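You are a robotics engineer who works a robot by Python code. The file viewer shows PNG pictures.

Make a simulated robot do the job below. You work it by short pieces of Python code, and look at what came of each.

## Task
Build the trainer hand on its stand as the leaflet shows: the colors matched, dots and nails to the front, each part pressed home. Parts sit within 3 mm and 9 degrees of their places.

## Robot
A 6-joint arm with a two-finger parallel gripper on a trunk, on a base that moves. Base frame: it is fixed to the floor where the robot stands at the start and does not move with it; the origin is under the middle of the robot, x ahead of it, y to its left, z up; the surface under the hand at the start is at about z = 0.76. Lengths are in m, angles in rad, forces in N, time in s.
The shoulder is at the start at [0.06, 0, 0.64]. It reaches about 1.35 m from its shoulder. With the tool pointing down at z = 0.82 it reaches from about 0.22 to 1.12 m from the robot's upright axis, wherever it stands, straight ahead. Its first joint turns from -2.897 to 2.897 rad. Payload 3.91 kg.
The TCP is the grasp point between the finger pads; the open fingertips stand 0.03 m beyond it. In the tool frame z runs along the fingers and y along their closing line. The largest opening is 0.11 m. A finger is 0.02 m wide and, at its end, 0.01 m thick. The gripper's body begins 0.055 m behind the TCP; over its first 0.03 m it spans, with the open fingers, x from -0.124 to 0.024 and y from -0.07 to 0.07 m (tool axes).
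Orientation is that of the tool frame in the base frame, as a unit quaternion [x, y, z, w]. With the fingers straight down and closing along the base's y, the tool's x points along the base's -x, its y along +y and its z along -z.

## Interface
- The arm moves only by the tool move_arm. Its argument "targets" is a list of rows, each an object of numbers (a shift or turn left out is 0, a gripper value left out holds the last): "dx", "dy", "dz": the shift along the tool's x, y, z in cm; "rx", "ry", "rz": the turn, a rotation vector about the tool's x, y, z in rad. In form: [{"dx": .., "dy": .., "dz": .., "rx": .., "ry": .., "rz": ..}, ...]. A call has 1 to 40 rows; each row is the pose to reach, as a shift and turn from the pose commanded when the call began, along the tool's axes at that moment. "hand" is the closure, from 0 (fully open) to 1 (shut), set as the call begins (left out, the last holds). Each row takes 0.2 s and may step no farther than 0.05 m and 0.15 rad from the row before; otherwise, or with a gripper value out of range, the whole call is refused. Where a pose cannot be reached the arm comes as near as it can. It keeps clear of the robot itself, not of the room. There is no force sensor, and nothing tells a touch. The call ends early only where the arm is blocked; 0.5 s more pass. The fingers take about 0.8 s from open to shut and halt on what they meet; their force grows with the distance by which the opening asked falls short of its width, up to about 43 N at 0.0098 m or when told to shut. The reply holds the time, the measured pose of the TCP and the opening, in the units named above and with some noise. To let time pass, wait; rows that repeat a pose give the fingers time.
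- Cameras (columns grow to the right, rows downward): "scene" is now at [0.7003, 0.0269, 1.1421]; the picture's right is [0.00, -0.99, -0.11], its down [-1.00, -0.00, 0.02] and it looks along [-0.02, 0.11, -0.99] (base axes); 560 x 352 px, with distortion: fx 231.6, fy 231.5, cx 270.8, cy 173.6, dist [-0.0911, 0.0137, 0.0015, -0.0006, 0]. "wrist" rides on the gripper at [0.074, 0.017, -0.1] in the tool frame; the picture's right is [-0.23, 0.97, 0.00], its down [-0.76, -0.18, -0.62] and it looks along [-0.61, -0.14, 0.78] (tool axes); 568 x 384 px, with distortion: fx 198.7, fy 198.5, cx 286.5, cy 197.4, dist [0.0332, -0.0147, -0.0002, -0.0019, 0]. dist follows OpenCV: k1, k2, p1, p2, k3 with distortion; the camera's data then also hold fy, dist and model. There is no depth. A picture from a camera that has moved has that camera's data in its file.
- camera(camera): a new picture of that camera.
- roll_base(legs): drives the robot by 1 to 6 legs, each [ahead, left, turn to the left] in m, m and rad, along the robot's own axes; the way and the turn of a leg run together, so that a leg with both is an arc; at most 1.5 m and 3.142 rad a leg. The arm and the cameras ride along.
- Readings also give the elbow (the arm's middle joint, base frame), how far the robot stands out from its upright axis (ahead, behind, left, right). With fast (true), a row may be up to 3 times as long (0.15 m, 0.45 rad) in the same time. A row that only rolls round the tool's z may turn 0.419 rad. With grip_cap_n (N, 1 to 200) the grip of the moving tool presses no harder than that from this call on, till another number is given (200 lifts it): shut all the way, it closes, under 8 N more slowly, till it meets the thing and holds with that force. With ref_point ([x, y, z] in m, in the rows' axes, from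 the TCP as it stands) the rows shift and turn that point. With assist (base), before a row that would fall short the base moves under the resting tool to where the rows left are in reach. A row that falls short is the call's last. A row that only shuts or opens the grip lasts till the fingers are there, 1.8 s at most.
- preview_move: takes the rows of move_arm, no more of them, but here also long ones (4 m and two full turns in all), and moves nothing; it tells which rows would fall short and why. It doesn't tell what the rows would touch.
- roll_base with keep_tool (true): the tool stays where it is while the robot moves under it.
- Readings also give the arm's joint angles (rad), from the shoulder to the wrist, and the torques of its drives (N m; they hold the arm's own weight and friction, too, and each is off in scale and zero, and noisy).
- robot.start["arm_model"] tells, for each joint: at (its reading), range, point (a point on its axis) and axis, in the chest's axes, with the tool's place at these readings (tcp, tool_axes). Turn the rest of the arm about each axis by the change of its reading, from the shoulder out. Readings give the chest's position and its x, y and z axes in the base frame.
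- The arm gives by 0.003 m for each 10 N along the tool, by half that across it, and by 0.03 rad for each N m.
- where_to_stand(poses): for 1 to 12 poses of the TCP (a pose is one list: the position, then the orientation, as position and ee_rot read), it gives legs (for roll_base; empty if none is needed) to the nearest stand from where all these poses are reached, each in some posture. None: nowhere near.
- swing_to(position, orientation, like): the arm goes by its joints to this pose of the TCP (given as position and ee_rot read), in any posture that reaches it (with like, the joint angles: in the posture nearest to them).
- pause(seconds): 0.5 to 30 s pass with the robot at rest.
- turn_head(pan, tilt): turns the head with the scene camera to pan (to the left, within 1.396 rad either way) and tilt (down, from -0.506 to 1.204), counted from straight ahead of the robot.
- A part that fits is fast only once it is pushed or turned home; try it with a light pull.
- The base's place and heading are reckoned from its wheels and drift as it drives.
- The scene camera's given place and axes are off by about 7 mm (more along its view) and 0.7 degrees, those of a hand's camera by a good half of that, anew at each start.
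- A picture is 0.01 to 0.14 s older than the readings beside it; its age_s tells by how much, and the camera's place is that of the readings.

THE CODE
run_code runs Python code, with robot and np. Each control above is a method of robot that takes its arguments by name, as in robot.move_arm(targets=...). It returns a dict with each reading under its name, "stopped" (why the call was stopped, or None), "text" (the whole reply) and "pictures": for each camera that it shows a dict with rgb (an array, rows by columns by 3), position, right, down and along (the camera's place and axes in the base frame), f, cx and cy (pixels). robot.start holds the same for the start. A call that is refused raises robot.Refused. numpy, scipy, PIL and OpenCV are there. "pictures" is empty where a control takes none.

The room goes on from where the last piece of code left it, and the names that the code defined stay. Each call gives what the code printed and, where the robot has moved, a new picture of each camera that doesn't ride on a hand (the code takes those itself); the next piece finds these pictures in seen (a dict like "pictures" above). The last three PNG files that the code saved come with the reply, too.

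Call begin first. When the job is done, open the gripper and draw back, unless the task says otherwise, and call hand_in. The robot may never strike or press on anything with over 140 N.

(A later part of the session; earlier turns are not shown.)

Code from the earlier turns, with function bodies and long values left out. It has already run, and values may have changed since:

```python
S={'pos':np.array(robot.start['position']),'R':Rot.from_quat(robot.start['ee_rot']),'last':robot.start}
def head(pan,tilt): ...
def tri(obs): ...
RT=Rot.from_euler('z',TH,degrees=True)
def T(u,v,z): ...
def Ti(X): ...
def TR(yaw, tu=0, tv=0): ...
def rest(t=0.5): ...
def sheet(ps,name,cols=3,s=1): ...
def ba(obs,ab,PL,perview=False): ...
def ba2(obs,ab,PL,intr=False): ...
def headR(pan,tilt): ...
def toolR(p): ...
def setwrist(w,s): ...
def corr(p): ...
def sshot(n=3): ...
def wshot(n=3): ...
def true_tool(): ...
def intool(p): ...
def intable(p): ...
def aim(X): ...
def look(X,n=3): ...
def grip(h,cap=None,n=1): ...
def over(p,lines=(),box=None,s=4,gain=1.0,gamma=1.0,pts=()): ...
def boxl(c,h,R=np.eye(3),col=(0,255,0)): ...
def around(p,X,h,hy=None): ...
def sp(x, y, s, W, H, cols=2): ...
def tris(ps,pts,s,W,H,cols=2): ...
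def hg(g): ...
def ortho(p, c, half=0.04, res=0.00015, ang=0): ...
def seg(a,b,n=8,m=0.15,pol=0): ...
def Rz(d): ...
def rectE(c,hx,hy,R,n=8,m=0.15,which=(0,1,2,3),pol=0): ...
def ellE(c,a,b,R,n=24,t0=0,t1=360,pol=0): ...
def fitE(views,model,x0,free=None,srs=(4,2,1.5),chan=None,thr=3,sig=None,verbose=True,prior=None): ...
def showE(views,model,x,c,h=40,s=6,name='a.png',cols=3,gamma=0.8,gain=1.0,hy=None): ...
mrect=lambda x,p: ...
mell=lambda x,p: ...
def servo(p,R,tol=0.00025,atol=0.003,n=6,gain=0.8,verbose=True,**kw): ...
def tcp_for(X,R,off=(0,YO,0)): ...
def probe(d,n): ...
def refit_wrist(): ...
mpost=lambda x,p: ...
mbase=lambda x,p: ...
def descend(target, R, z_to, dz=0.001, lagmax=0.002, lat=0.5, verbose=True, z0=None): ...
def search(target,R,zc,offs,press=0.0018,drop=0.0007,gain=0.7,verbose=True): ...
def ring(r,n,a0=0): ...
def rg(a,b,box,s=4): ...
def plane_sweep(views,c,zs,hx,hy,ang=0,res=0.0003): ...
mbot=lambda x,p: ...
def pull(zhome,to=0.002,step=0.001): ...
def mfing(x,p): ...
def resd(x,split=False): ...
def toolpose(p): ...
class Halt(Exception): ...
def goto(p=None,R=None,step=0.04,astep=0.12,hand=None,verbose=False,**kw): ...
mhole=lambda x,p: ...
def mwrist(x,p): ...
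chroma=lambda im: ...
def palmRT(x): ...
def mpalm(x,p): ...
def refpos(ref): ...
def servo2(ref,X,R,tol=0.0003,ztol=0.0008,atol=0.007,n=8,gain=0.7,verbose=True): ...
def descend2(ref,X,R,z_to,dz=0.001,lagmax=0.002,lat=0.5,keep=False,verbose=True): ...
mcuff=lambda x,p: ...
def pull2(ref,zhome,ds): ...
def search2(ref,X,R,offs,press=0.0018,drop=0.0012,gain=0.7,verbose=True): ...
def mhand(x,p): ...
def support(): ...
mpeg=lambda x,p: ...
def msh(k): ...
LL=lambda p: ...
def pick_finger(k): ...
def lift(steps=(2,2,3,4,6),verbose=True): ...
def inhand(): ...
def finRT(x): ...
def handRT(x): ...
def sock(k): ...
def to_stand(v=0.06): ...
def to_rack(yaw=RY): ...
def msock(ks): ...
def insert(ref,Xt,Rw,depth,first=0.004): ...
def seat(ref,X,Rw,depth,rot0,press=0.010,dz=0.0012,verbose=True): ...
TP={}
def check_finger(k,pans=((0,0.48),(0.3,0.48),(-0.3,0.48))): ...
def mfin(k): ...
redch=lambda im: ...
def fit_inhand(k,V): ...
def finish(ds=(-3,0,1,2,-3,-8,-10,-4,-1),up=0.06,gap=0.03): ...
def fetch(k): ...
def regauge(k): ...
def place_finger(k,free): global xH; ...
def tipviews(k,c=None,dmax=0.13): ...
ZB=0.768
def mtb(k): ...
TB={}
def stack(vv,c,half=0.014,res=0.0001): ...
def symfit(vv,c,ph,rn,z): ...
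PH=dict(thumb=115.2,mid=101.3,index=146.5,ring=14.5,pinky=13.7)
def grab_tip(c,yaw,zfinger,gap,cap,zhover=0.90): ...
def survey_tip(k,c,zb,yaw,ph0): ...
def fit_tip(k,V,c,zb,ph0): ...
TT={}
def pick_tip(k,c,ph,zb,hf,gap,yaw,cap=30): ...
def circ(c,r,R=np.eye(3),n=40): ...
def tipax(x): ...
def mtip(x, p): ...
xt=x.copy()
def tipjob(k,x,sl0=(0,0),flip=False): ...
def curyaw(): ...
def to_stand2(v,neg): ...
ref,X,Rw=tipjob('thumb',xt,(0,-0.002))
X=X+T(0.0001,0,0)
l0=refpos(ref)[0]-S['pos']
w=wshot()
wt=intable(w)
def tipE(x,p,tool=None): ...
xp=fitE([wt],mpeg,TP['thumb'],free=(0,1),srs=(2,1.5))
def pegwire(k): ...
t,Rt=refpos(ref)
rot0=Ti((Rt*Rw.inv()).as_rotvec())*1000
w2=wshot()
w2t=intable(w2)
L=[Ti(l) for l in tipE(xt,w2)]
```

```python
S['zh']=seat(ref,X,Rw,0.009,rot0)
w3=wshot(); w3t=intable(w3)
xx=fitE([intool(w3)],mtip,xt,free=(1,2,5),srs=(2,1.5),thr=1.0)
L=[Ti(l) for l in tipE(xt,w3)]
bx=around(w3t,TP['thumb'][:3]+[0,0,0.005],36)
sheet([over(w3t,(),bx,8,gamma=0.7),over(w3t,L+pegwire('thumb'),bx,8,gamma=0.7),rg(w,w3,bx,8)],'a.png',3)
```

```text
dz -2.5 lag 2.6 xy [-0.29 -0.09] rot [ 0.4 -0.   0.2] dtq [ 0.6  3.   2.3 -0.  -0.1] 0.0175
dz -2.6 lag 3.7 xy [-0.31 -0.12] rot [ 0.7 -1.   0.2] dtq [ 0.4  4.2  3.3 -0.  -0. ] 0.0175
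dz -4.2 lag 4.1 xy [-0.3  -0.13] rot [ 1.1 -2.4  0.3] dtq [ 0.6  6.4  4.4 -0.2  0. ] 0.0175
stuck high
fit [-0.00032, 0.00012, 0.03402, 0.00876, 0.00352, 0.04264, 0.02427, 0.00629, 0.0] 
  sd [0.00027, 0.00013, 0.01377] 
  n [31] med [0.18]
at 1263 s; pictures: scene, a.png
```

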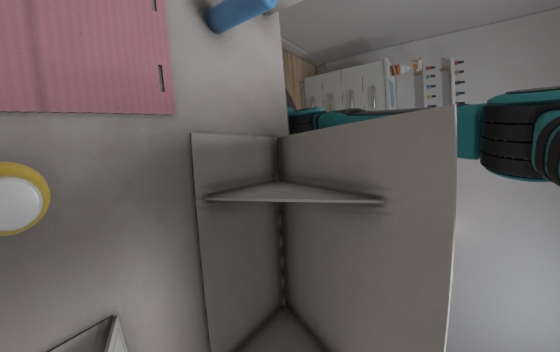

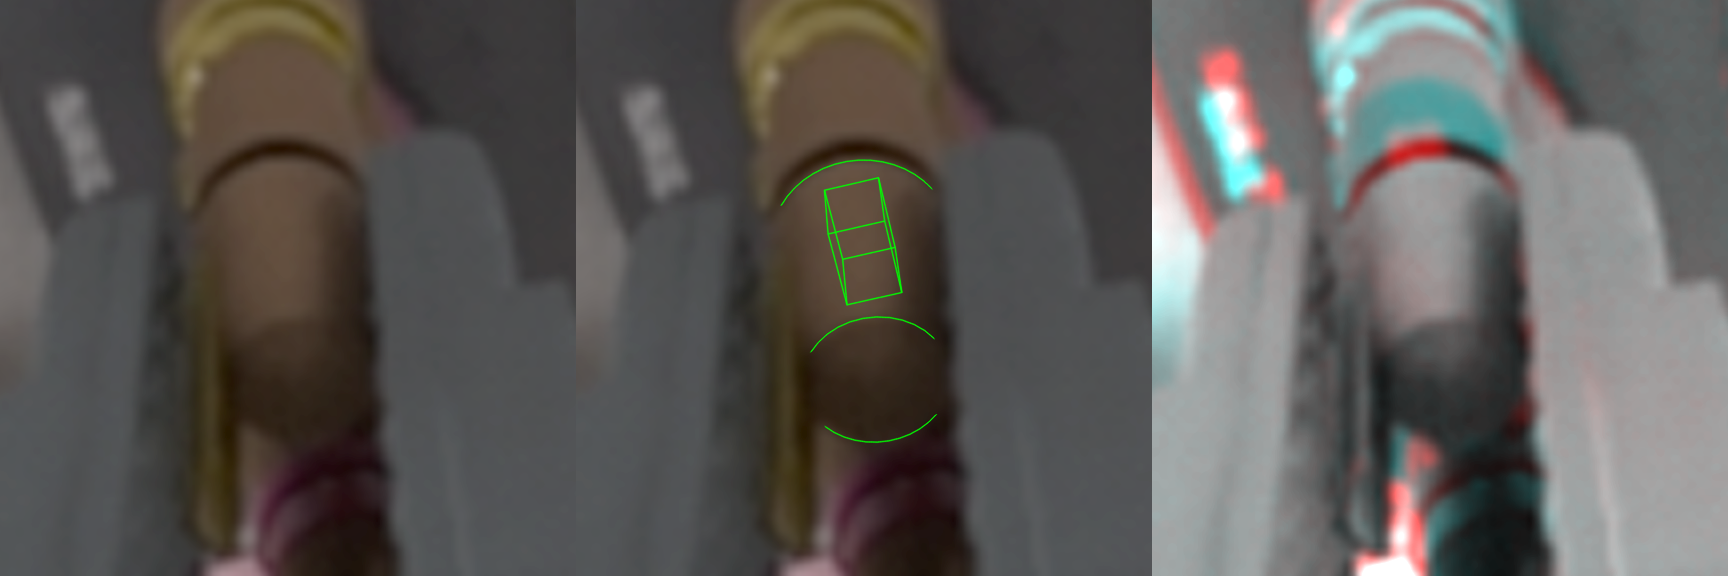

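```python
def press(maxlag=0.010,dz=0.0015,floor=0.0115,n=30):
    ref,X,Rw,rot0=S['job']; t,Rt=refpos(ref)
    for i in range(n):
        lag=t[2]-S['pos'][2]-S['lag0']
        if lag>maxlag or t[2]<X[2]-floor: break
        w=Ti((Rt*Rw.inv()).as_rotvec())*1000-np.array(rot0)
        d=np.clip(np.array([-w[1],w[0]])*0.06,-0.25,0.25)/1000*(np.abs([w[1],w[0]])>1.5)*(t[2]>X[2]-0.008)
        r=goto(S['pos']+T(d[0],d[1],-dz)); t,Rt=refpos(ref); lag=t[2]-S['pos'][2]-S['lag0']
        print('dz %.1f lag %.1f'%((t[2]-X[2])*1000,lag*1000),'xy',(Ti(t-X)[:2]*1000).round(2),'rot',(Ti((Rt*Rw.inv()).as_rotvec())*1000-rot0).round(1),'dtq',(np.array(r['joint torques'])-S['tq0']).round(1)[[0,1,3,4,5]],r['finger_gap'])
    S['zh']=t[2]
press(0.009)
w3=wshot(); w3t=intable(w3)
xx=fitE([intool(w3)],mtip,xt,free=(1,2,5),srs=(2,1.5),thr=1.0)
L=[Ti(l) for l in tipE(xt,w3)]
bx=around(w3t,TP['thumb'][:3]+[0,0,0.005],36)
sheet([over(w3t,(),bx,8,gamma=0.7),over(w3t,L+pegwire('thumb'),bx,8,gamma=0.7),rg(w,w3,bx,8)],'a.png',3)
```

```text
dz -7.1 lag 2.7 xy [-0.27 -0.09] rot [ 0.9 -1.4  0.2] dtq [ 0.6  5.3  3.7 -0.2 -0.1] 0.0175
dz -8.4 lag 3.0 xy [-0.3  -0.07] rot [ 0.9 -2.   0.2] dtq [ 0.7  5.9  4.3 -0.2  0. ] 0.0175
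dz -8.4 lag 4.4 xy [-0.34 -0.04] rot [ 0.9 -2.5  0.2] dtq [ 0.6  7.7  5.4 -0.1  0.1] 0.0175
dz -8.4 lag 5.9 xy [-0.37 -0.09] rot [ 1.  -3.4  0.2] dtq [ 0.7  9.4  6.7 -0.1  0.1] 0.0175
dz -8.5 lag 7.4 xy [-0.32 -0.05] rot [ 1.1 -4.8  0.2] dtq [ 1.1 13.9  8.2 -0.2  0.2] 0.0175
dz -8.5 lag 8.8 xy [-0.32 -0.04] rot [ 1.3 -4.   0.3] dtq [ 0.4 16.2 10.5 -0.2  0.4] 0.0175
dz -8.6 lag 10.2 xy [-0.32 -0.04] rot [ 1.4 -7.   0.3] dtq [ 0.7 18.7 12.9 -0.2  0.6] 0.0175
fit [-0.00032, 0.0002, 0.03389, 0.00876, 0.00352, 0.04046, 0.02427, 0.00629, 0.0] 
  sd [0.00051, 0.00011, 0.02181] 
  n [27] med [0.07]
at 1266 s; pictures: scene, a.png
```

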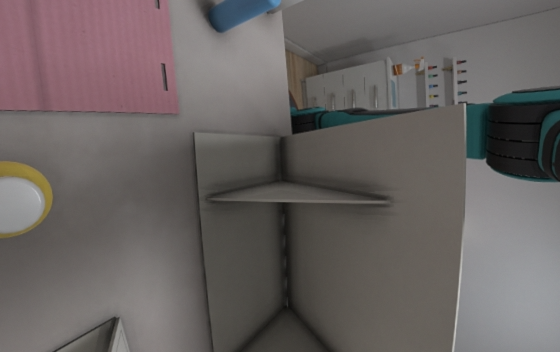

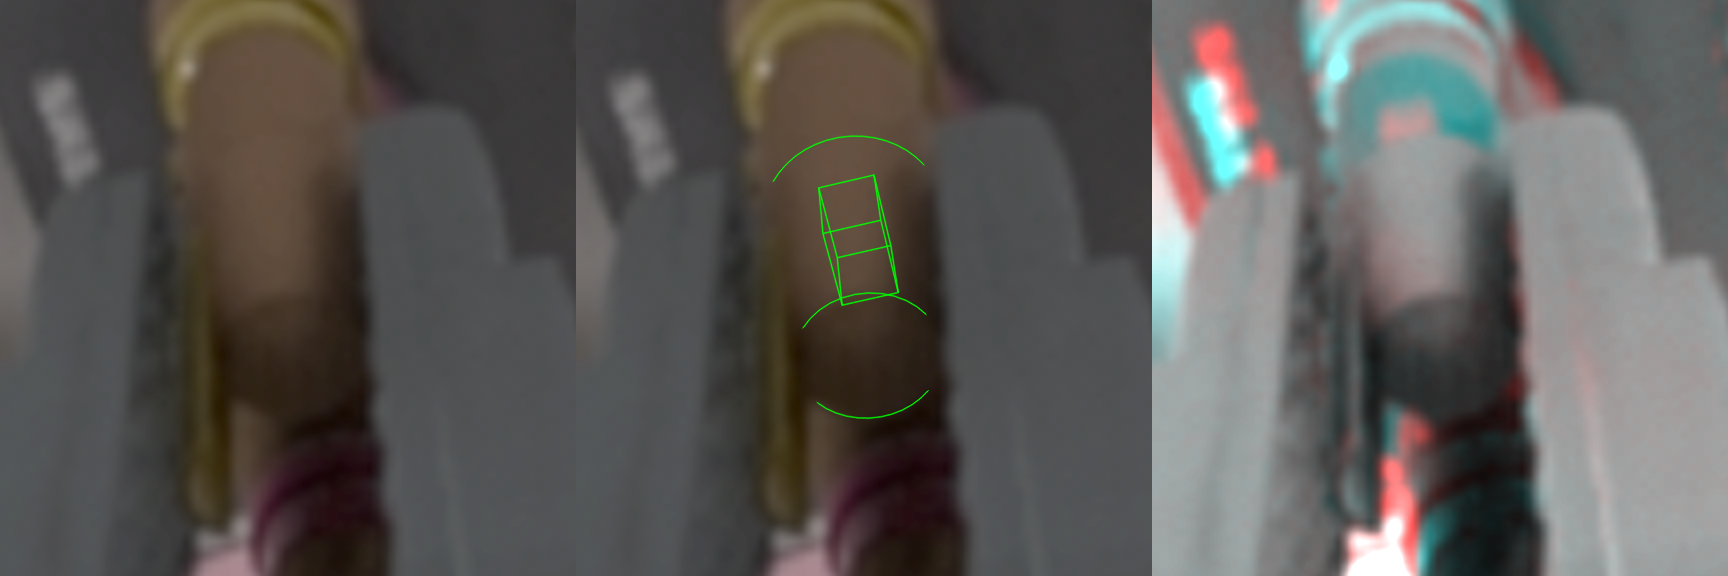

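```python
finish(up=0.11,gap=0.032)
rest(); head(0,0.48); rest()
Vs=[intable(sshot())]
for pn in (0.35,-0.35): head(pn,0.48); rest(); Vs.append(intable(sshot()))
head(0,0.48); Vs.append(intable(wshot()))
sheet([over(p,(),around(p,TP['thumb'][:3],45),5,gamma=0.7) for p in Vs],'a.png',4)
```

```text
pull -3.0 rise 0.01 [0.5 9.1 5.2]
pull 0.0 rise 0.16 [0.3 2.9 0.9]
pull 1.0 rise 0.15 [1.  1.3 0.4]
pull 2.0 rise 0.21 [ 1.3 -1.1 -1.1]
pull -3.0 rise 0.21 [3.  3.8 3.6]
pull -8.0 rise 0.14 [ 1.6 12.3  9.1]
pull -10.0 rise 0.04 [ 1.  15.9 11.8]
pull -4.0 rise 0.04 [1.  8.5 5.1]
pull -1.0 rise 0.09 [1.2 2.9 1.2]
gap 0.0325 None
at 1282 s; pictures: scene, a.png
```

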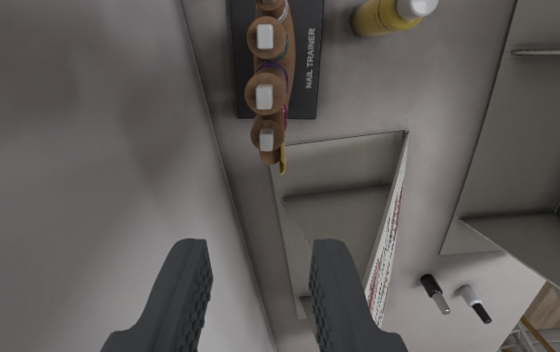

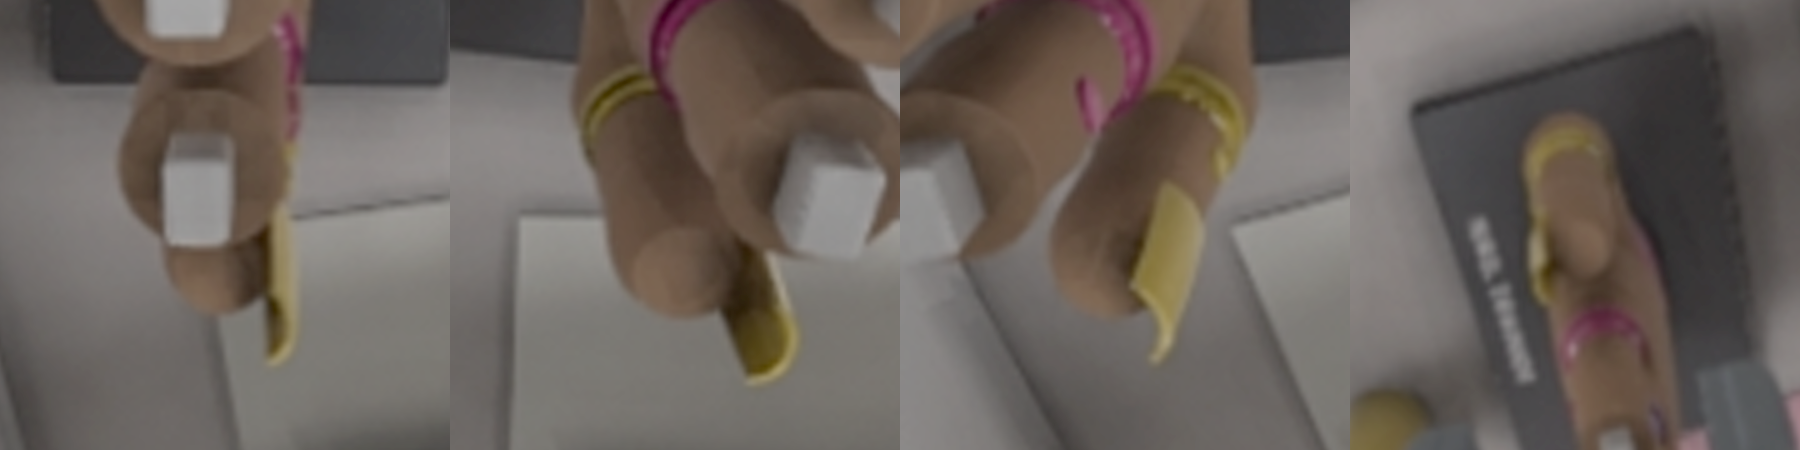

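```python
def to_rack2(c,yaw):
    head(0,0.48); p=Ti(S['pos']); goto(T(p[0],p[1],max(p[2],1.10)),step=0.02); goto(T(0.84,0.0,1.11))
    goto(T(0.62,-0.32,1.11),TR(-98.5 if yaw<-60 else 5)); goto(T(c[0],c[1],1.02),TR(yaw))
k='index'; c=TB[k]; yaw=PH[k]+90-360; print(c,PH[k],yaw)
to_rack2(c,yaw)
goto(T(c[0],c[1],0.90),step=0.02); rest()
Vi=[]
for pn,tl in ((0,0.48),(0.35,0.48),(-0.35,0.48),(-0.6,0.3)): head(pn,tl); rest(); Vi.append(intable(sshot()))
head(0,0.48); Vi.append(intable(wshot()))
rim=np.array([[0.446,-0.22,0.86],[0.446,-0.385,0.86],[0.614,-0.385,0.86],[0.614,-0.22,0.86]])
def bodyrect(c,yaw,z):
    R=RT.inv()*TR(yaw); return np.array([[c[0],c[1],z]])+R.apply([[0.024,0.07,0],[0.024,-0.07,0],[-0.03,-0.07,0],[-0.03,0.07,0],[0.024,0.07,0]])
sheet([over(p,[rim,(bodyrect(c,yaw,0.86),(255,0,0)),circ(c[:3],c[3])],None,1.5,gamma=0.7) for p in (Vi[0],Vi[2],Vi[3],Vi[4])],'a.png',2)
```

```text
[ 0.4979 -0.4431  0.7683  0.0079] 146.5 -123.5
at 1302 s; pictures: scene, a.png
```

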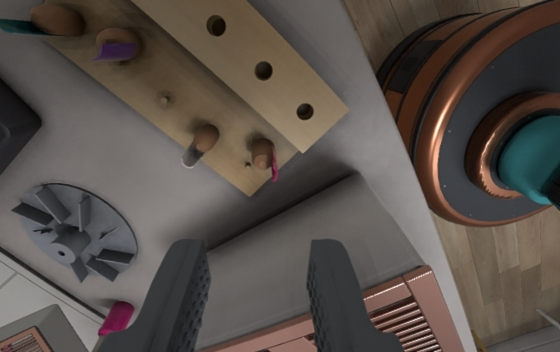

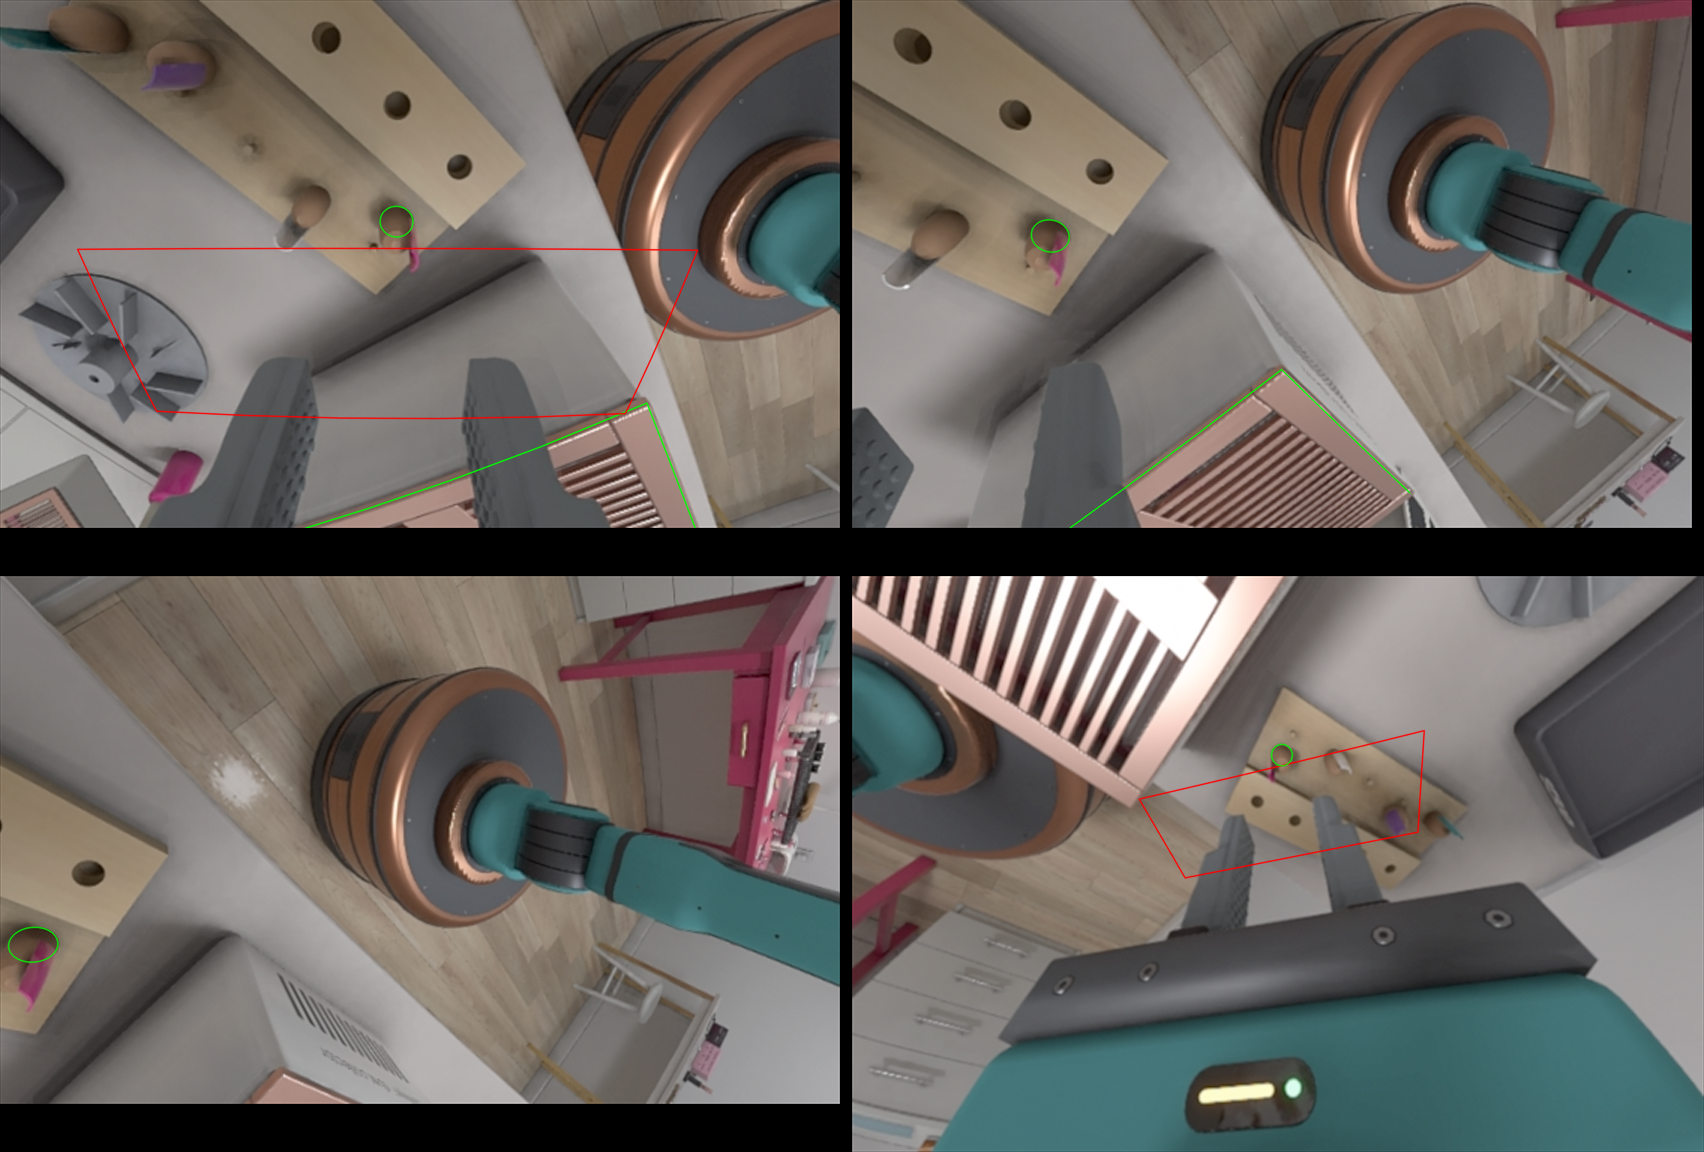

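```python
xi=fitE(Vi[:4],mtb(k),TB[k],free=(0,1),srs=(2,1.2)); print((xi-TB[k])*1000)
showE(Vi[:4],mtb(k),xi,xi[:3]+[0,0,0.015],36,5,name='b.png',cols=4,gamma=0.7)
cc=(xi+TB[k])/2
pick_tip(k,cc,PH[k],ZB,0.0105,0.029,yaw,cap=30)
```

```text
fit [0.49766, -0.443, 0.7683, 0.00794] 
  sd [5e-05, 7e-05] 
  n [13, 12, 15, 14] med [0.07, 0.14, 0.1, 0.05]
[-0.2505  0.0719  0.      0.    ]
  servo err [-0.14 -0.55  0.15] [ 0.7  0.3 -0.7] 2
  servo err [ 0.27  0.06 -0.15] [ 0.7  0.3 -0.7] 1
gap 0.0155 None
dtq [ 0.29  0.79  0.08  0.78 -0.15 -0.04  0.02]
base [0.0002 0.0006 0.0406] R [ 0.0011 -3.1412 -0.0009]
at 1311 s; pictures: scene, b.png, a.png
```

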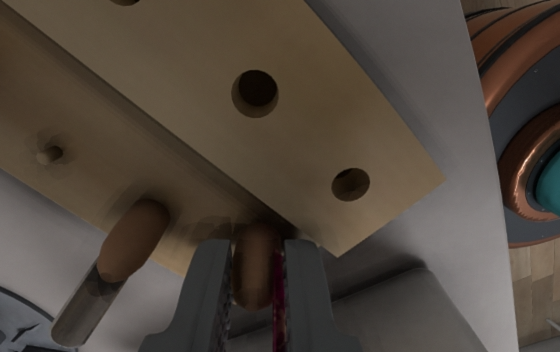

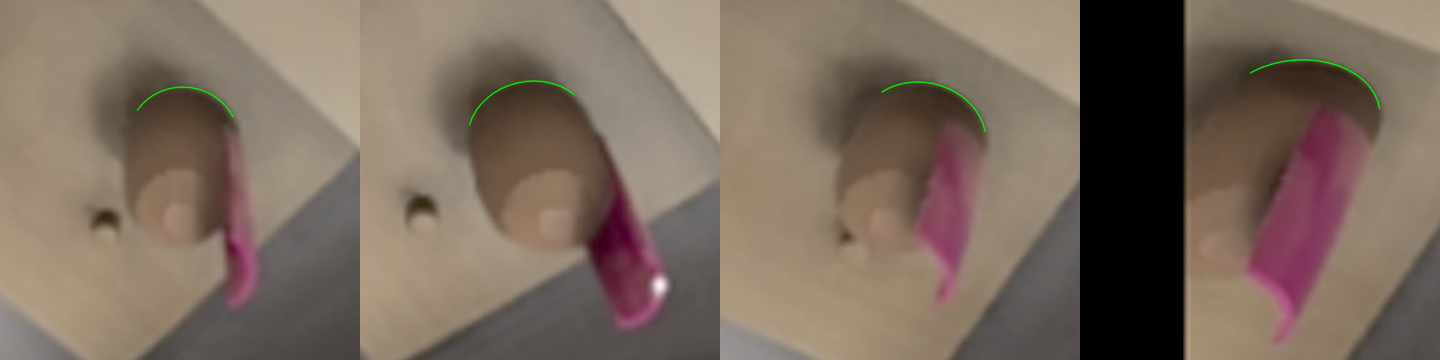

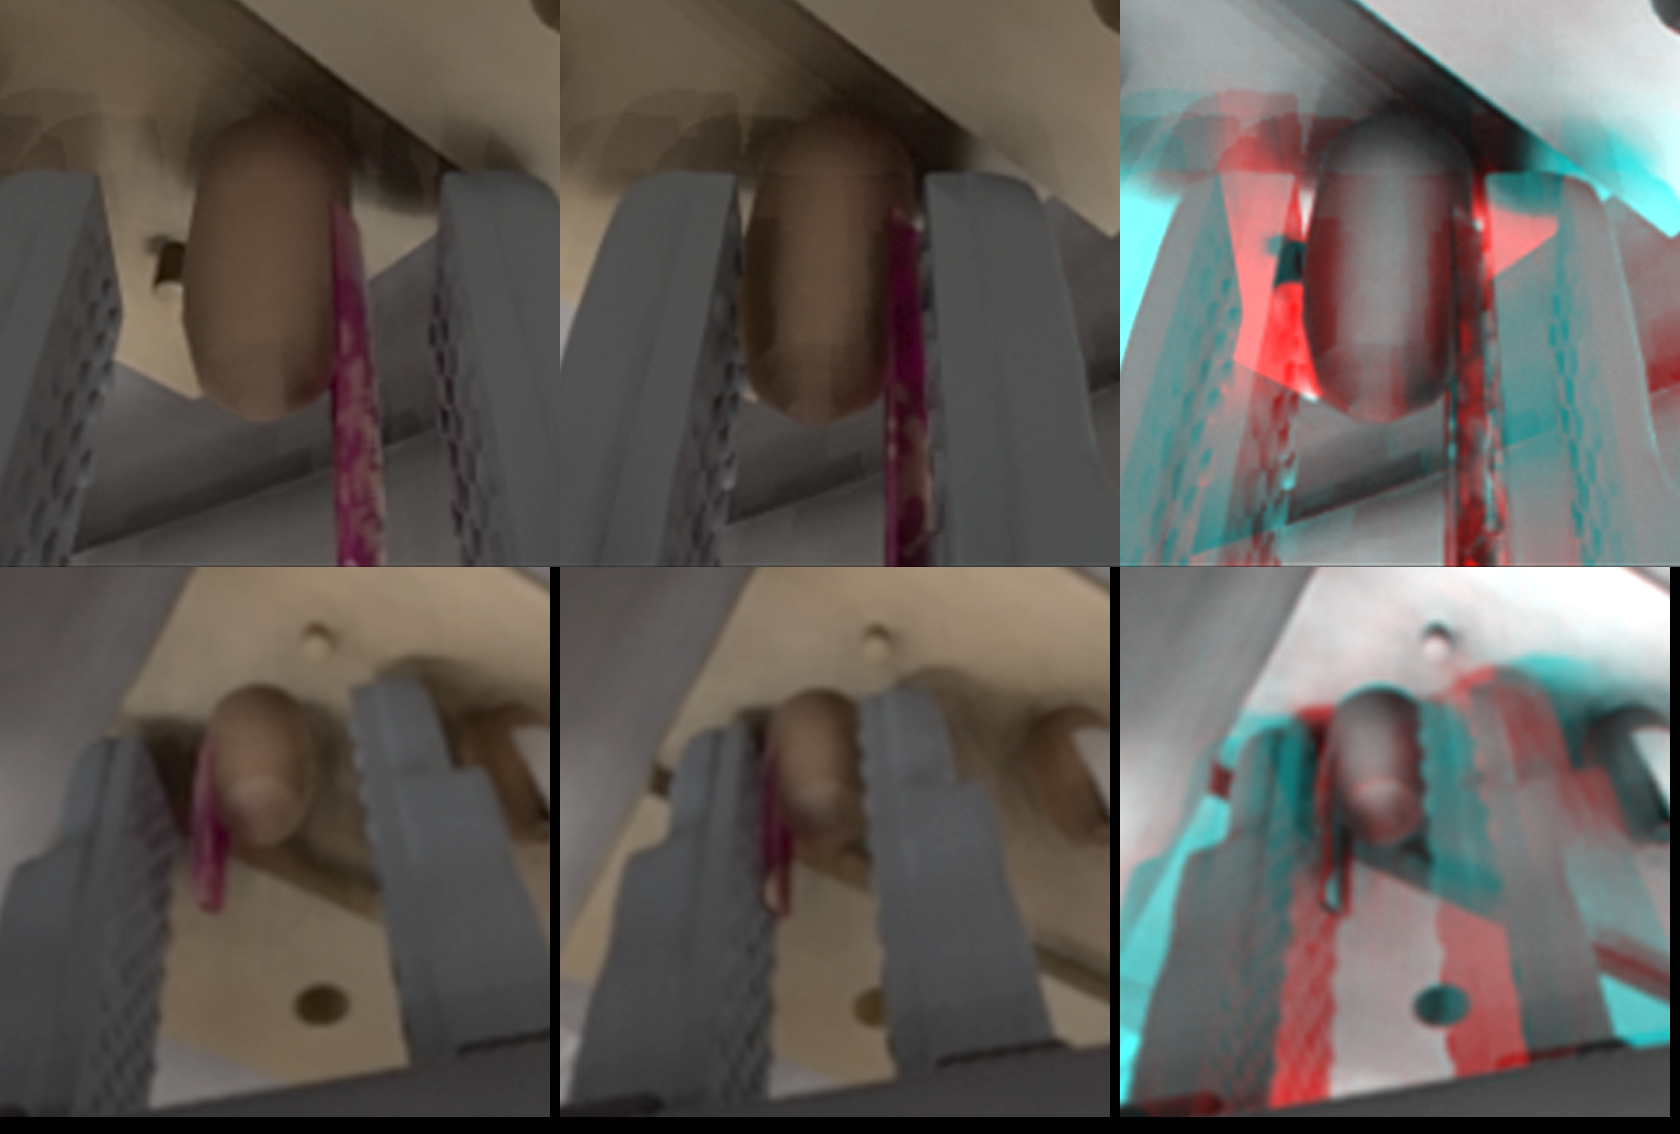

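```python
lift((2,3,4,6))
goto(S['pos']+[0,0,0.085],step=0.015)
def inhand2():
    V=[]
    for pn,tl in ((0,0.48),(0.25,0.48),(-0.25,0.48)): head(pn,tl); rest(); V.append(intool(sshot()))
    head(0,0.48); V.append(intool(wshot())); return V
V=inhand2(); TT[k]['V']=V
print(S['last']['finger_gap'])
b=TT[k]['base']; A=[intool(p) for p in TT[k]['A']]
x0=np.r_[b-[0,0,0.001],0.0078,0,0.03,0.019,0.0068,0]
showE(V+A,mtip,x0,b-[0,0,0.018],62,4,cols=3,gamma=0.65)
```

```text
[0.2 0.3 1.7] lag -0.3 [ 0.3 -1.1 -0.9]
[0.  0.2 4.7] lag -0.3 [ 0.3 -1.  -1. ]
[-0.1  0.5  9. ] lag -0.0 [-0.4 -0.6 -0.8]
[ 0.2  1.  14. ] lag -1.0 [-0.4  0.1 -1. ]
0.0154
at 1321 s; pictures: scene, a.png
```

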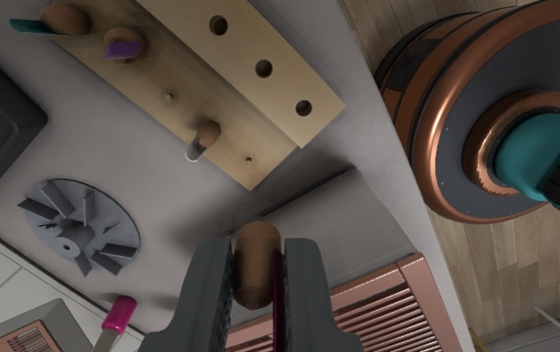

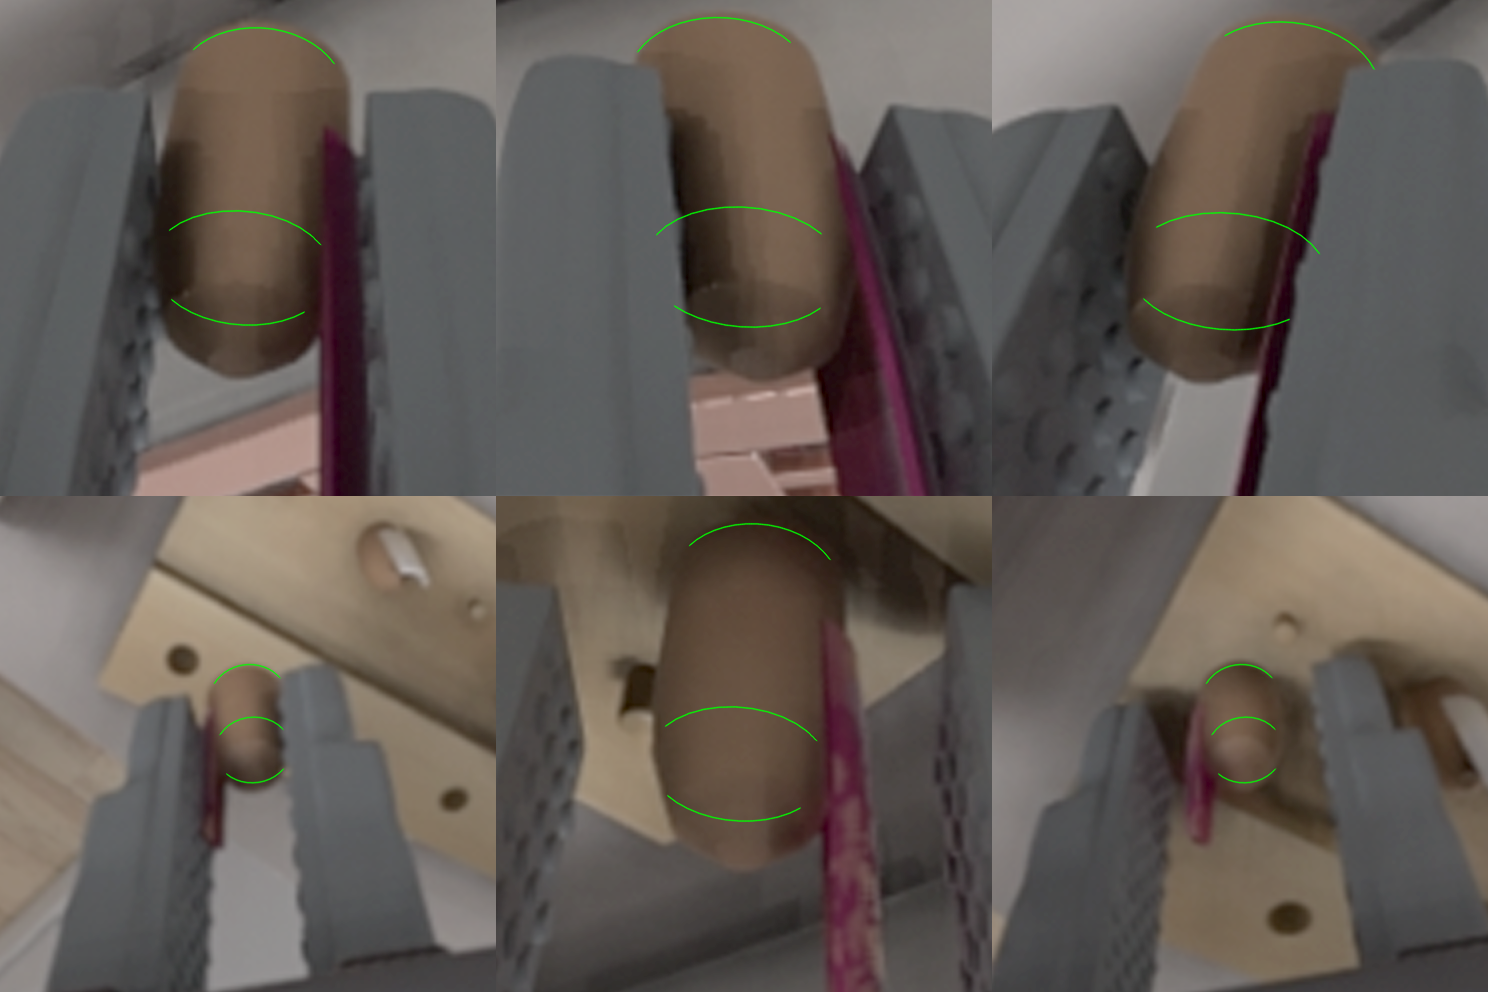

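```python
def tipR(x):
    a=tipax(x); e1=np.cross([0,1,0],a); e1/=np.linalg.norm(e1); return np.c_[e1,np.cross(a,e1),a]
def mtip2(x,p):
    # base xyz, r, slope x, slope y, h ring, r ring, nail half width, nail edge y at 10 mm, at 35 mm
    R=tipR(x); v=R.T@(p['position']-x[:3]); az=np.degrees(np.arctan2(v[1],v[0]))
    E=ellE(x[:3],x[3],x[3],R,16,az-55,az+55)
    E+=ellE(x[:3]+R[:,2]*x[6],x[7],x[7],R,10,az-45,az+45)
    s=np.sign(v[0])
    if v[1]>-0.012 and p['cam']=='scene' and v[1]<0.01:
        E+=[seg(x[:3]+R@[s*x[8],-x[9],0.010],x[:3]+R@[s*x[8],-x[10],0.033],20,0.0)]
    return E
x0=np.r_[b-[0,0,0.0003],0.0078,0,0.0,0.0243,0.0057,0.005,0.0052,0.0048]
xa=fitE([A[0]],mtip2,x0,free=(9,10),srs=(3,2,1.5),thr=1.0)
xv=fitE(V,mtip2,xa,free=(0,1,2,3,4,5,6,7),srs=(3,2,1.5),thr=1.0)
xa2=xv.copy(); xa2[:3]=b; xa2[4:6]=0
xa2=fitE(A,mtip2,xa2,free=(0,1,2,9,10),srs=(2,1.5),thr=1.0)
xv[8:]=xa2[8:]
xv=fitE(V,mtip2,xv,free=(0,1,2,3,4,5,6,7),srs=(2,1.5),thr=1.0)
sheet([over(p,[e[0] for e in mtip2(xx,p)],around(p,b-[0,0,0.018],62),4,gamma=0.65) for p,xx in zip(V+A,[xv]*4+[xa2]*2)],'a.png',3)
```

```text
fit [0.00021, 0.00056, 0.04035, 0.0078, 0.0, 0.0, 0.0243, 0.0057, 0.005, 0.00602, 0.00557] 
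  sd [0.00012, 8e-05] 
  n [33] med [0.32]
fit [-2e-05, 0.00017, 0.03996, 0.00792, -0.00126, 0.03003, 0.0248, 0.00608, 0.005, 0.00602, 0.00557] 
  sd [7e-05, 5e-05, 0.00019, 0.00011, 0.00652, 0.0025, 0.00034, 0.00028] 
  n [43, 25, 25, 22] med [0.31, 0.08, 0.15, 0.08]
fit [0.00032, 0.00032, 0.04054, 0.00792, 0.0, 0.0, 0.0248, 0.00608, 0.005, 0.00581, 0.00533] 
  sd [6e-05, 8e-05, 8e-05, 0.00015, 0.00012] 
  n [35, 26] med [0.26, 0.13]
fit [-2e-05, 0.00021, 0.03993, 0.00795, -0.00311, 0.021, 0.02508, 0.00639, 0.005, 0.00581, 0.00533] 
  sd [7e-05, 6e-05, 0.00019, 0.00012, 0.00593, 0.00272, 0.00036, 0.00027] 
  n [42, 25, 24, 22] med [0.28, 0.09, 0.13, 0.1]
at 1321 s; pictures: a.png
```

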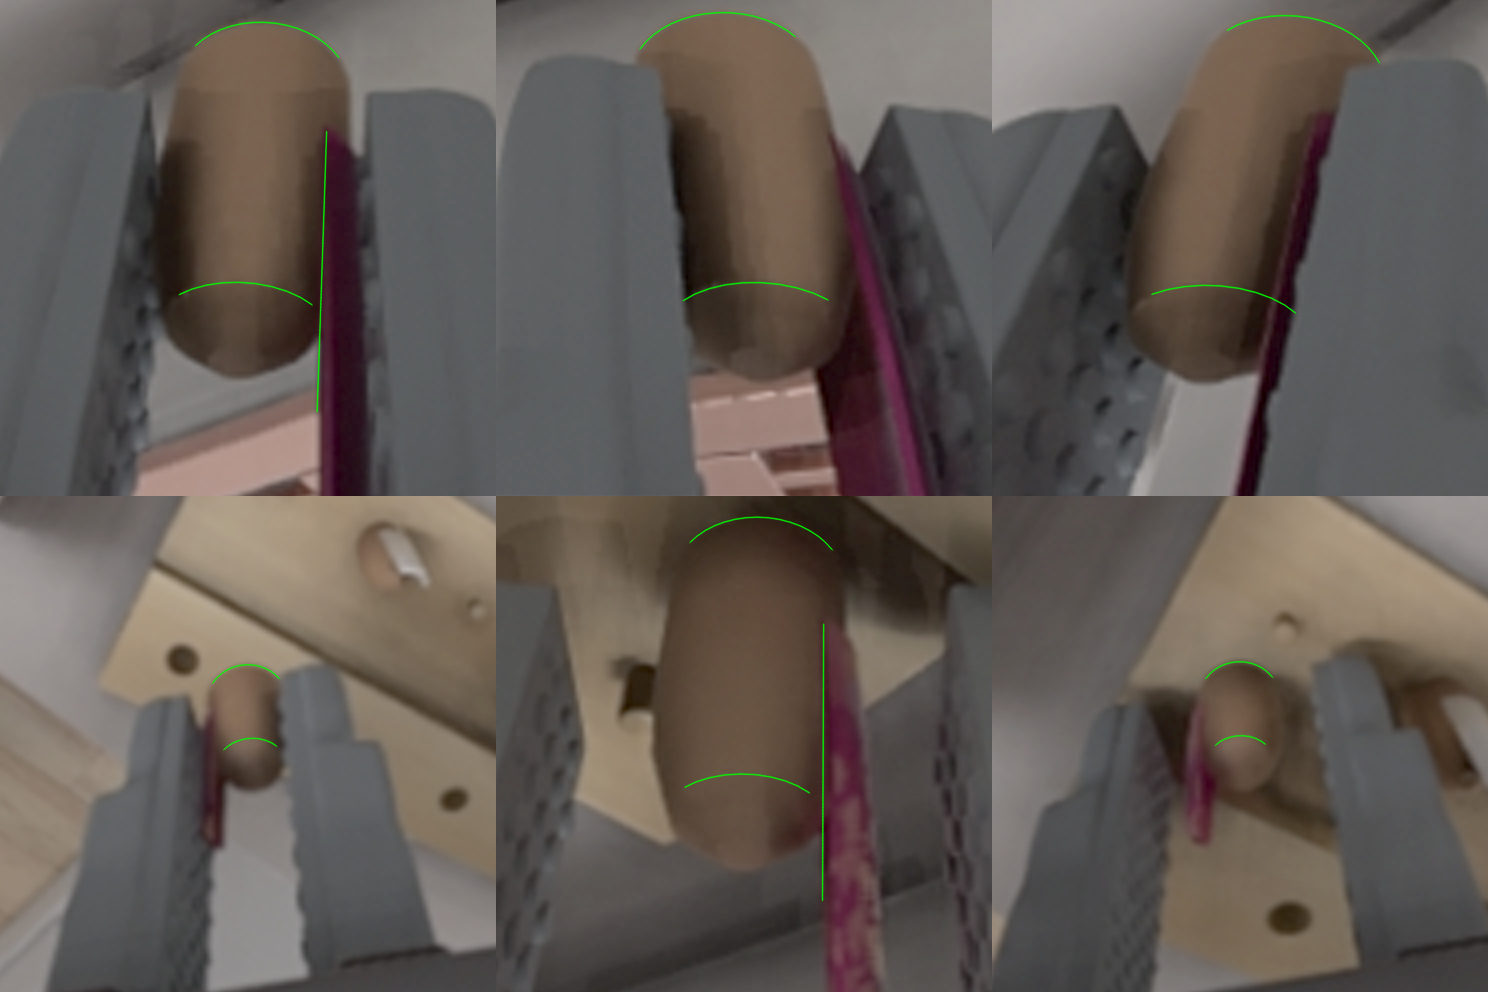

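```python
TT[k]['x']=xv.copy()
ref,X,Rw=tipjob(k,xv)
to_stand2(TP[k][1],True)
servo2(ref,X+[0,0,0.05],Rw,tol=0.001,n=3)
goto(S['pos']+[0,0,-0.025],step=0.01); rest()
def look_peg(k,pans=((0,0.48),(0.3,0.48),(-0.3,0.48))):
    V=[]
    for pn,tl in pans: head(pn,tl); rest(); V.append(intable(sshot()))
    head(0,0.48); rest()
    x=fitE(V,mpeg,TP[k],free=(0,1,3),srs=(3,1.5,1.2)); print('peg off',((x-TP[k])[:3]*1000).round(2),x[3])
    showE(V,mpeg,x,x[:3]+[0,0,0.005],60,4,cols=3,gamma=0.7); return x
xp=look_peg(k)
```

```text
servo err [-0.61 -0.18  0.48] [-2.8 -2.3  1.3] 2
fit [0.92785, 0.09218, 0.96685, 83.07479, 0.0039, 0.0027] 
  sd [4e-05, 5e-05, 1.37082] 
  n [24, 20, 21] med [0.33, 0.15, 0.23]
peg off [ 0.08 -0.1   0.  ] 83.074787370971
at 1341 s; pictures: scene, a.png
```

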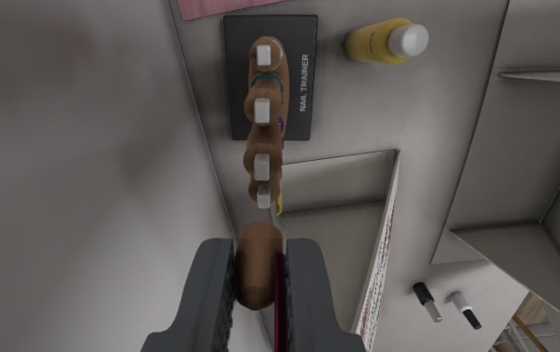

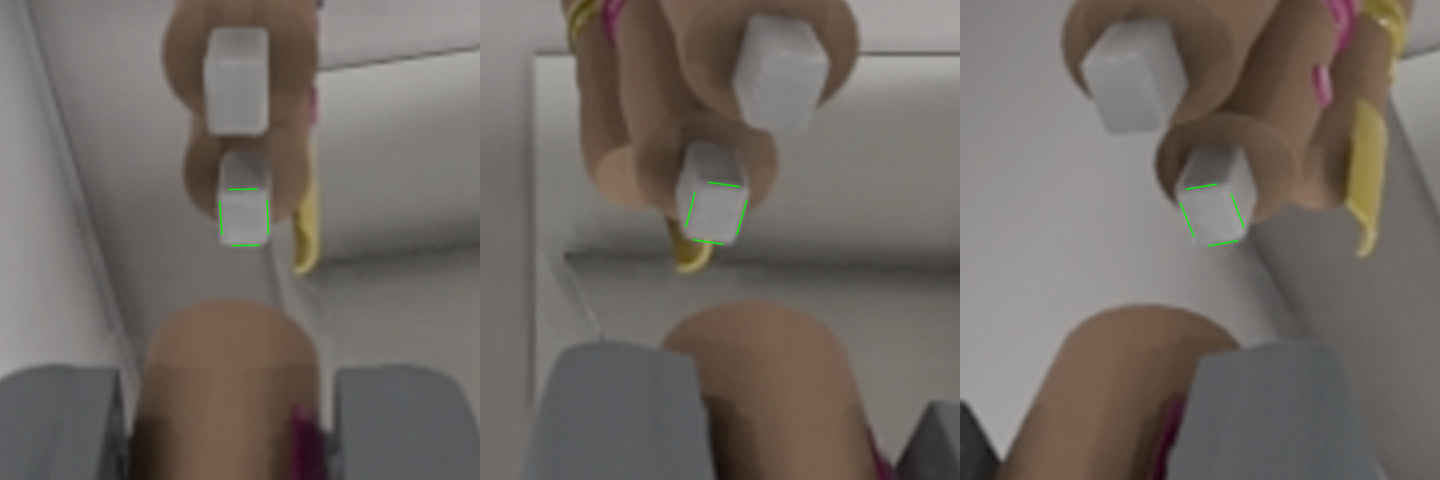

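```python
def approach(k,xp,off=(0,0)):
    X=T(xp[0]+off[0]/1000,xp[1]+off[1]/1000,TP[k][2])
    goto(S['pos']+[0,0,X[2]+0.009-refpos(ref)[0][2]],step=0.006); rest()
    servo2(ref,X+[0,0,0.007],Rw,tol=0.0005,n=4)
    servo2(ref,X+[0,0,0.002],Rw,tol=0.0003,n=10)
    t,Rt=refpos(ref); rot0=Ti((Rt*Rw.inv()).as_rotvec())*1000
    S['job']=(ref,X,Rw,rot0)
    print(descend2(ref,X,Rw,X[2]-0.004,lagmax=0.002)); return X
def look_ins(k,name='a.png'):
    s=sshot(); w=wshot(); x=TT[k]['x']; out=[]
    xx=fitE([intool(s),intool(w)],mtip2,x,free=(0,1,2,4,5),srs=(2,1.5),thr=1.0,verbose=False); print('in hand change',((xx-x)[:6]*1000).round(2))
    for p,h,sc in ((s,60,4.5),(w,36,7.5)):
        q=intool(p); bx=around(q,x[:3]-[0,0,0.008],h)
        out+=[over(q,(),bx,sc,gamma=0.65),over(q,[e[0] for e in mtip2(x,q)],bx,sc,gamma=0.65)]
    sheet(out,name,4,0.85)
X=approach(k,(xp+TP[k])/2)
look_ins(k)
```

```text
servo err [-0.37 -0.04 -0.62] [-2.9 -2.9  1.3] 1
  servo err [ 0.13  0.22 -0.22] [-2.9 -2.8  1.3] 1
dz 2.1 lag 0.9 xy [-0.15 -0.32] rot [ 2.8  2.7 -1.3] dtq [ 0.5  0.3  0.4 -0.  -0. ] 0.0154
dz 0.8 lag 0.6 xy [-0.53  0.42] rot [ 2.7  2.7 -1.4] dtq [-0.2 -0.3  0.4 -0.1 -0. ] 0.0154
dz 0.7 lag 1.5 xy [-0.54  0.43] rot [ 2.8  2.7 -1.3] dtq [ 0.3  0.9  0.5  0.  -0. ] 0.0154
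dz -0.9 lag 0.9 xy [ 0.12 -0.19] rot [ 2.8  2.3 -1.2] dtq [0.3 1.4 0.7 0.1 0.1] 0.0154
dz -1.2 lag 1.6 xy [ 0.04 -0.24] rot [ 3.   1.7 -1.2] dtq [-0.1  0.8  1.2  0.   0.6] 0.0154
dz -1.3 lag 2.5 xy [ 0.12 -0.2 ] rot [ 3.2 -0.6 -1.3] dtq [0.4 2.4 1.6 0.  0.4] 0.0154
lag
in hand change [ 0.06 -0.13  0.24  0.    2.97  7.88]
at 1347 s; pictures: scene, a.png
```

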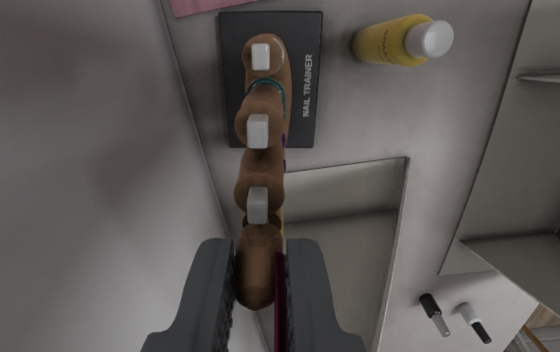

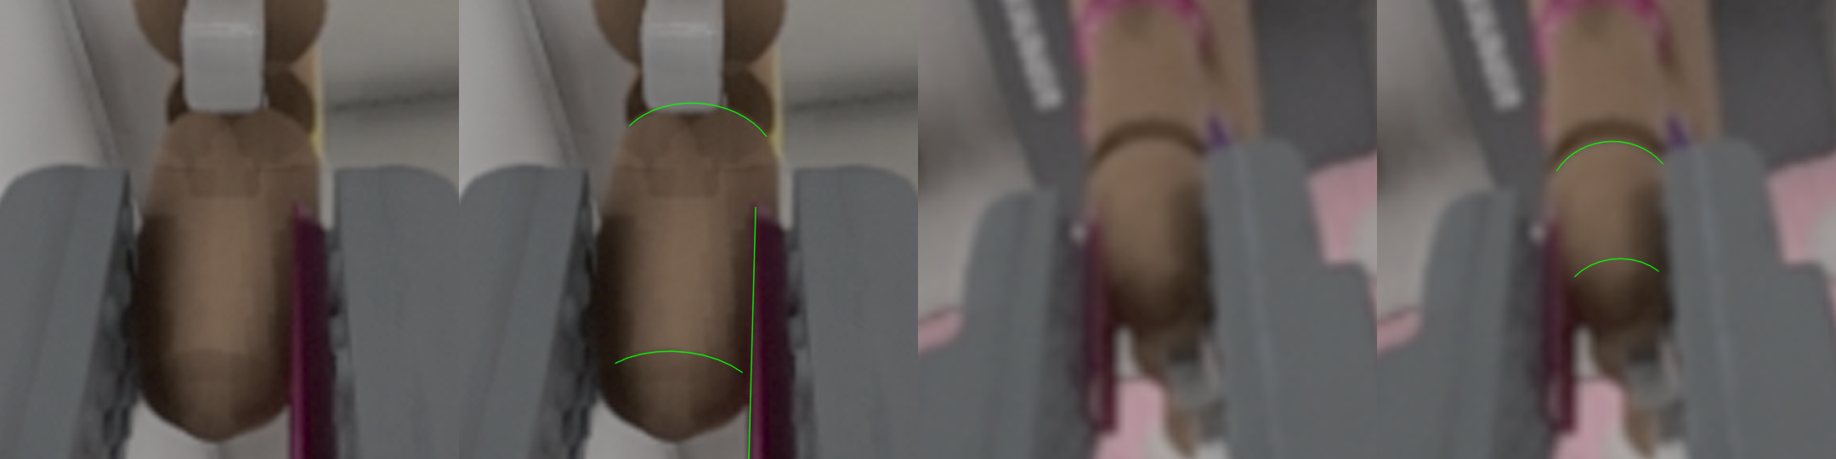

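```python
print(search2(ref,X,Rw,[(0.5,-0.2),(0.5,-0.2)]))
press(0.0045,dz=0.001)
look_ins(k)
```

```text
[ 0.5 -0.2] dz -1.8 xy [ 0.22 -0.27] rot [ 3.5  1.9 -1.2] dtq [ 0.7  2.6  1.3 -0.   0.2]
[ 0.5 -0.2] dz -1.8 xy [ 0.25 -0.28] rot [ 3.7  2.8 -1.2] dtq [ 0.8  2.1  1.3 -0.1  0. ]
no
dz -1.8 lag 2.3 xy [ 0.25 -0.28] rot [1.  0.  0.1] dtq [ 0.8  2.2  1.4 -0.2  0.1] 0.0154
dz -2.5 lag 2.6 xy [ 0.08 -0.21] rot [ 1.6 -3.3  0.1] dtq [ 0.2  4.   3.3 -0.3  0.8] 0.0154
dz -3.0 lag 3.2 xy [ 0.14 -0.22] rot [ 1.3 -4.1 -0. ] dtq [ 0.9  4.9  3.2 -0.2  0.5] 0.0154
dz -3.4 lag 3.7 xy [ 0.17 -0.29] rot [ 1.3 -2.   0. ] dtq [ 0.8  5.7  3.9 -0.2  0.1] 0.0154
dz -4.2 lag 3.9 xy [ 0.17 -0.28] rot [ 1.4 -1.9  0.1] dtq [ 0.9  6.2  4.5 -0.2  0.1] 0.0154
dz -6.6 lag 2.5 xy [ 0.36 -0.23] rot [1.5 2.8 0.2] dtq [ 1.6  6.5  3.  -0.4 -0.6] 0.0154
dz -8.0 lag 2.1 xy [ 0.31 -0.26] rot [1.6 0.5 0.1] dtq [ 0.9  5.2  3.4 -0.4 -0.2] 0.0154
dz -8.1 lag 3.0 xy [ 0.24 -0.23] rot [1.5 0.1 0.1] dtq [ 1.   5.6  3.9 -0.3 -0.2] 0.0154
dz -8.2 lag 3.9 xy [ 0.21 -0.3 ] rot [ 1.5 -1.2  0.1] dtq [ 1.   6.7  4.8 -0.4  0. ] 0.0154
dz -8.3 lag 4.9 xy [ 0.2  -0.27] rot [ 1.5 -2.5  0.1] dtq [ 1.4  9.2  5.3 -0.2  0. ] 0.0154
in hand change [-0.7  -1.18 -0.12  0.   10.   44.09]
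at 1352 s; pictures: scene, a.png
```

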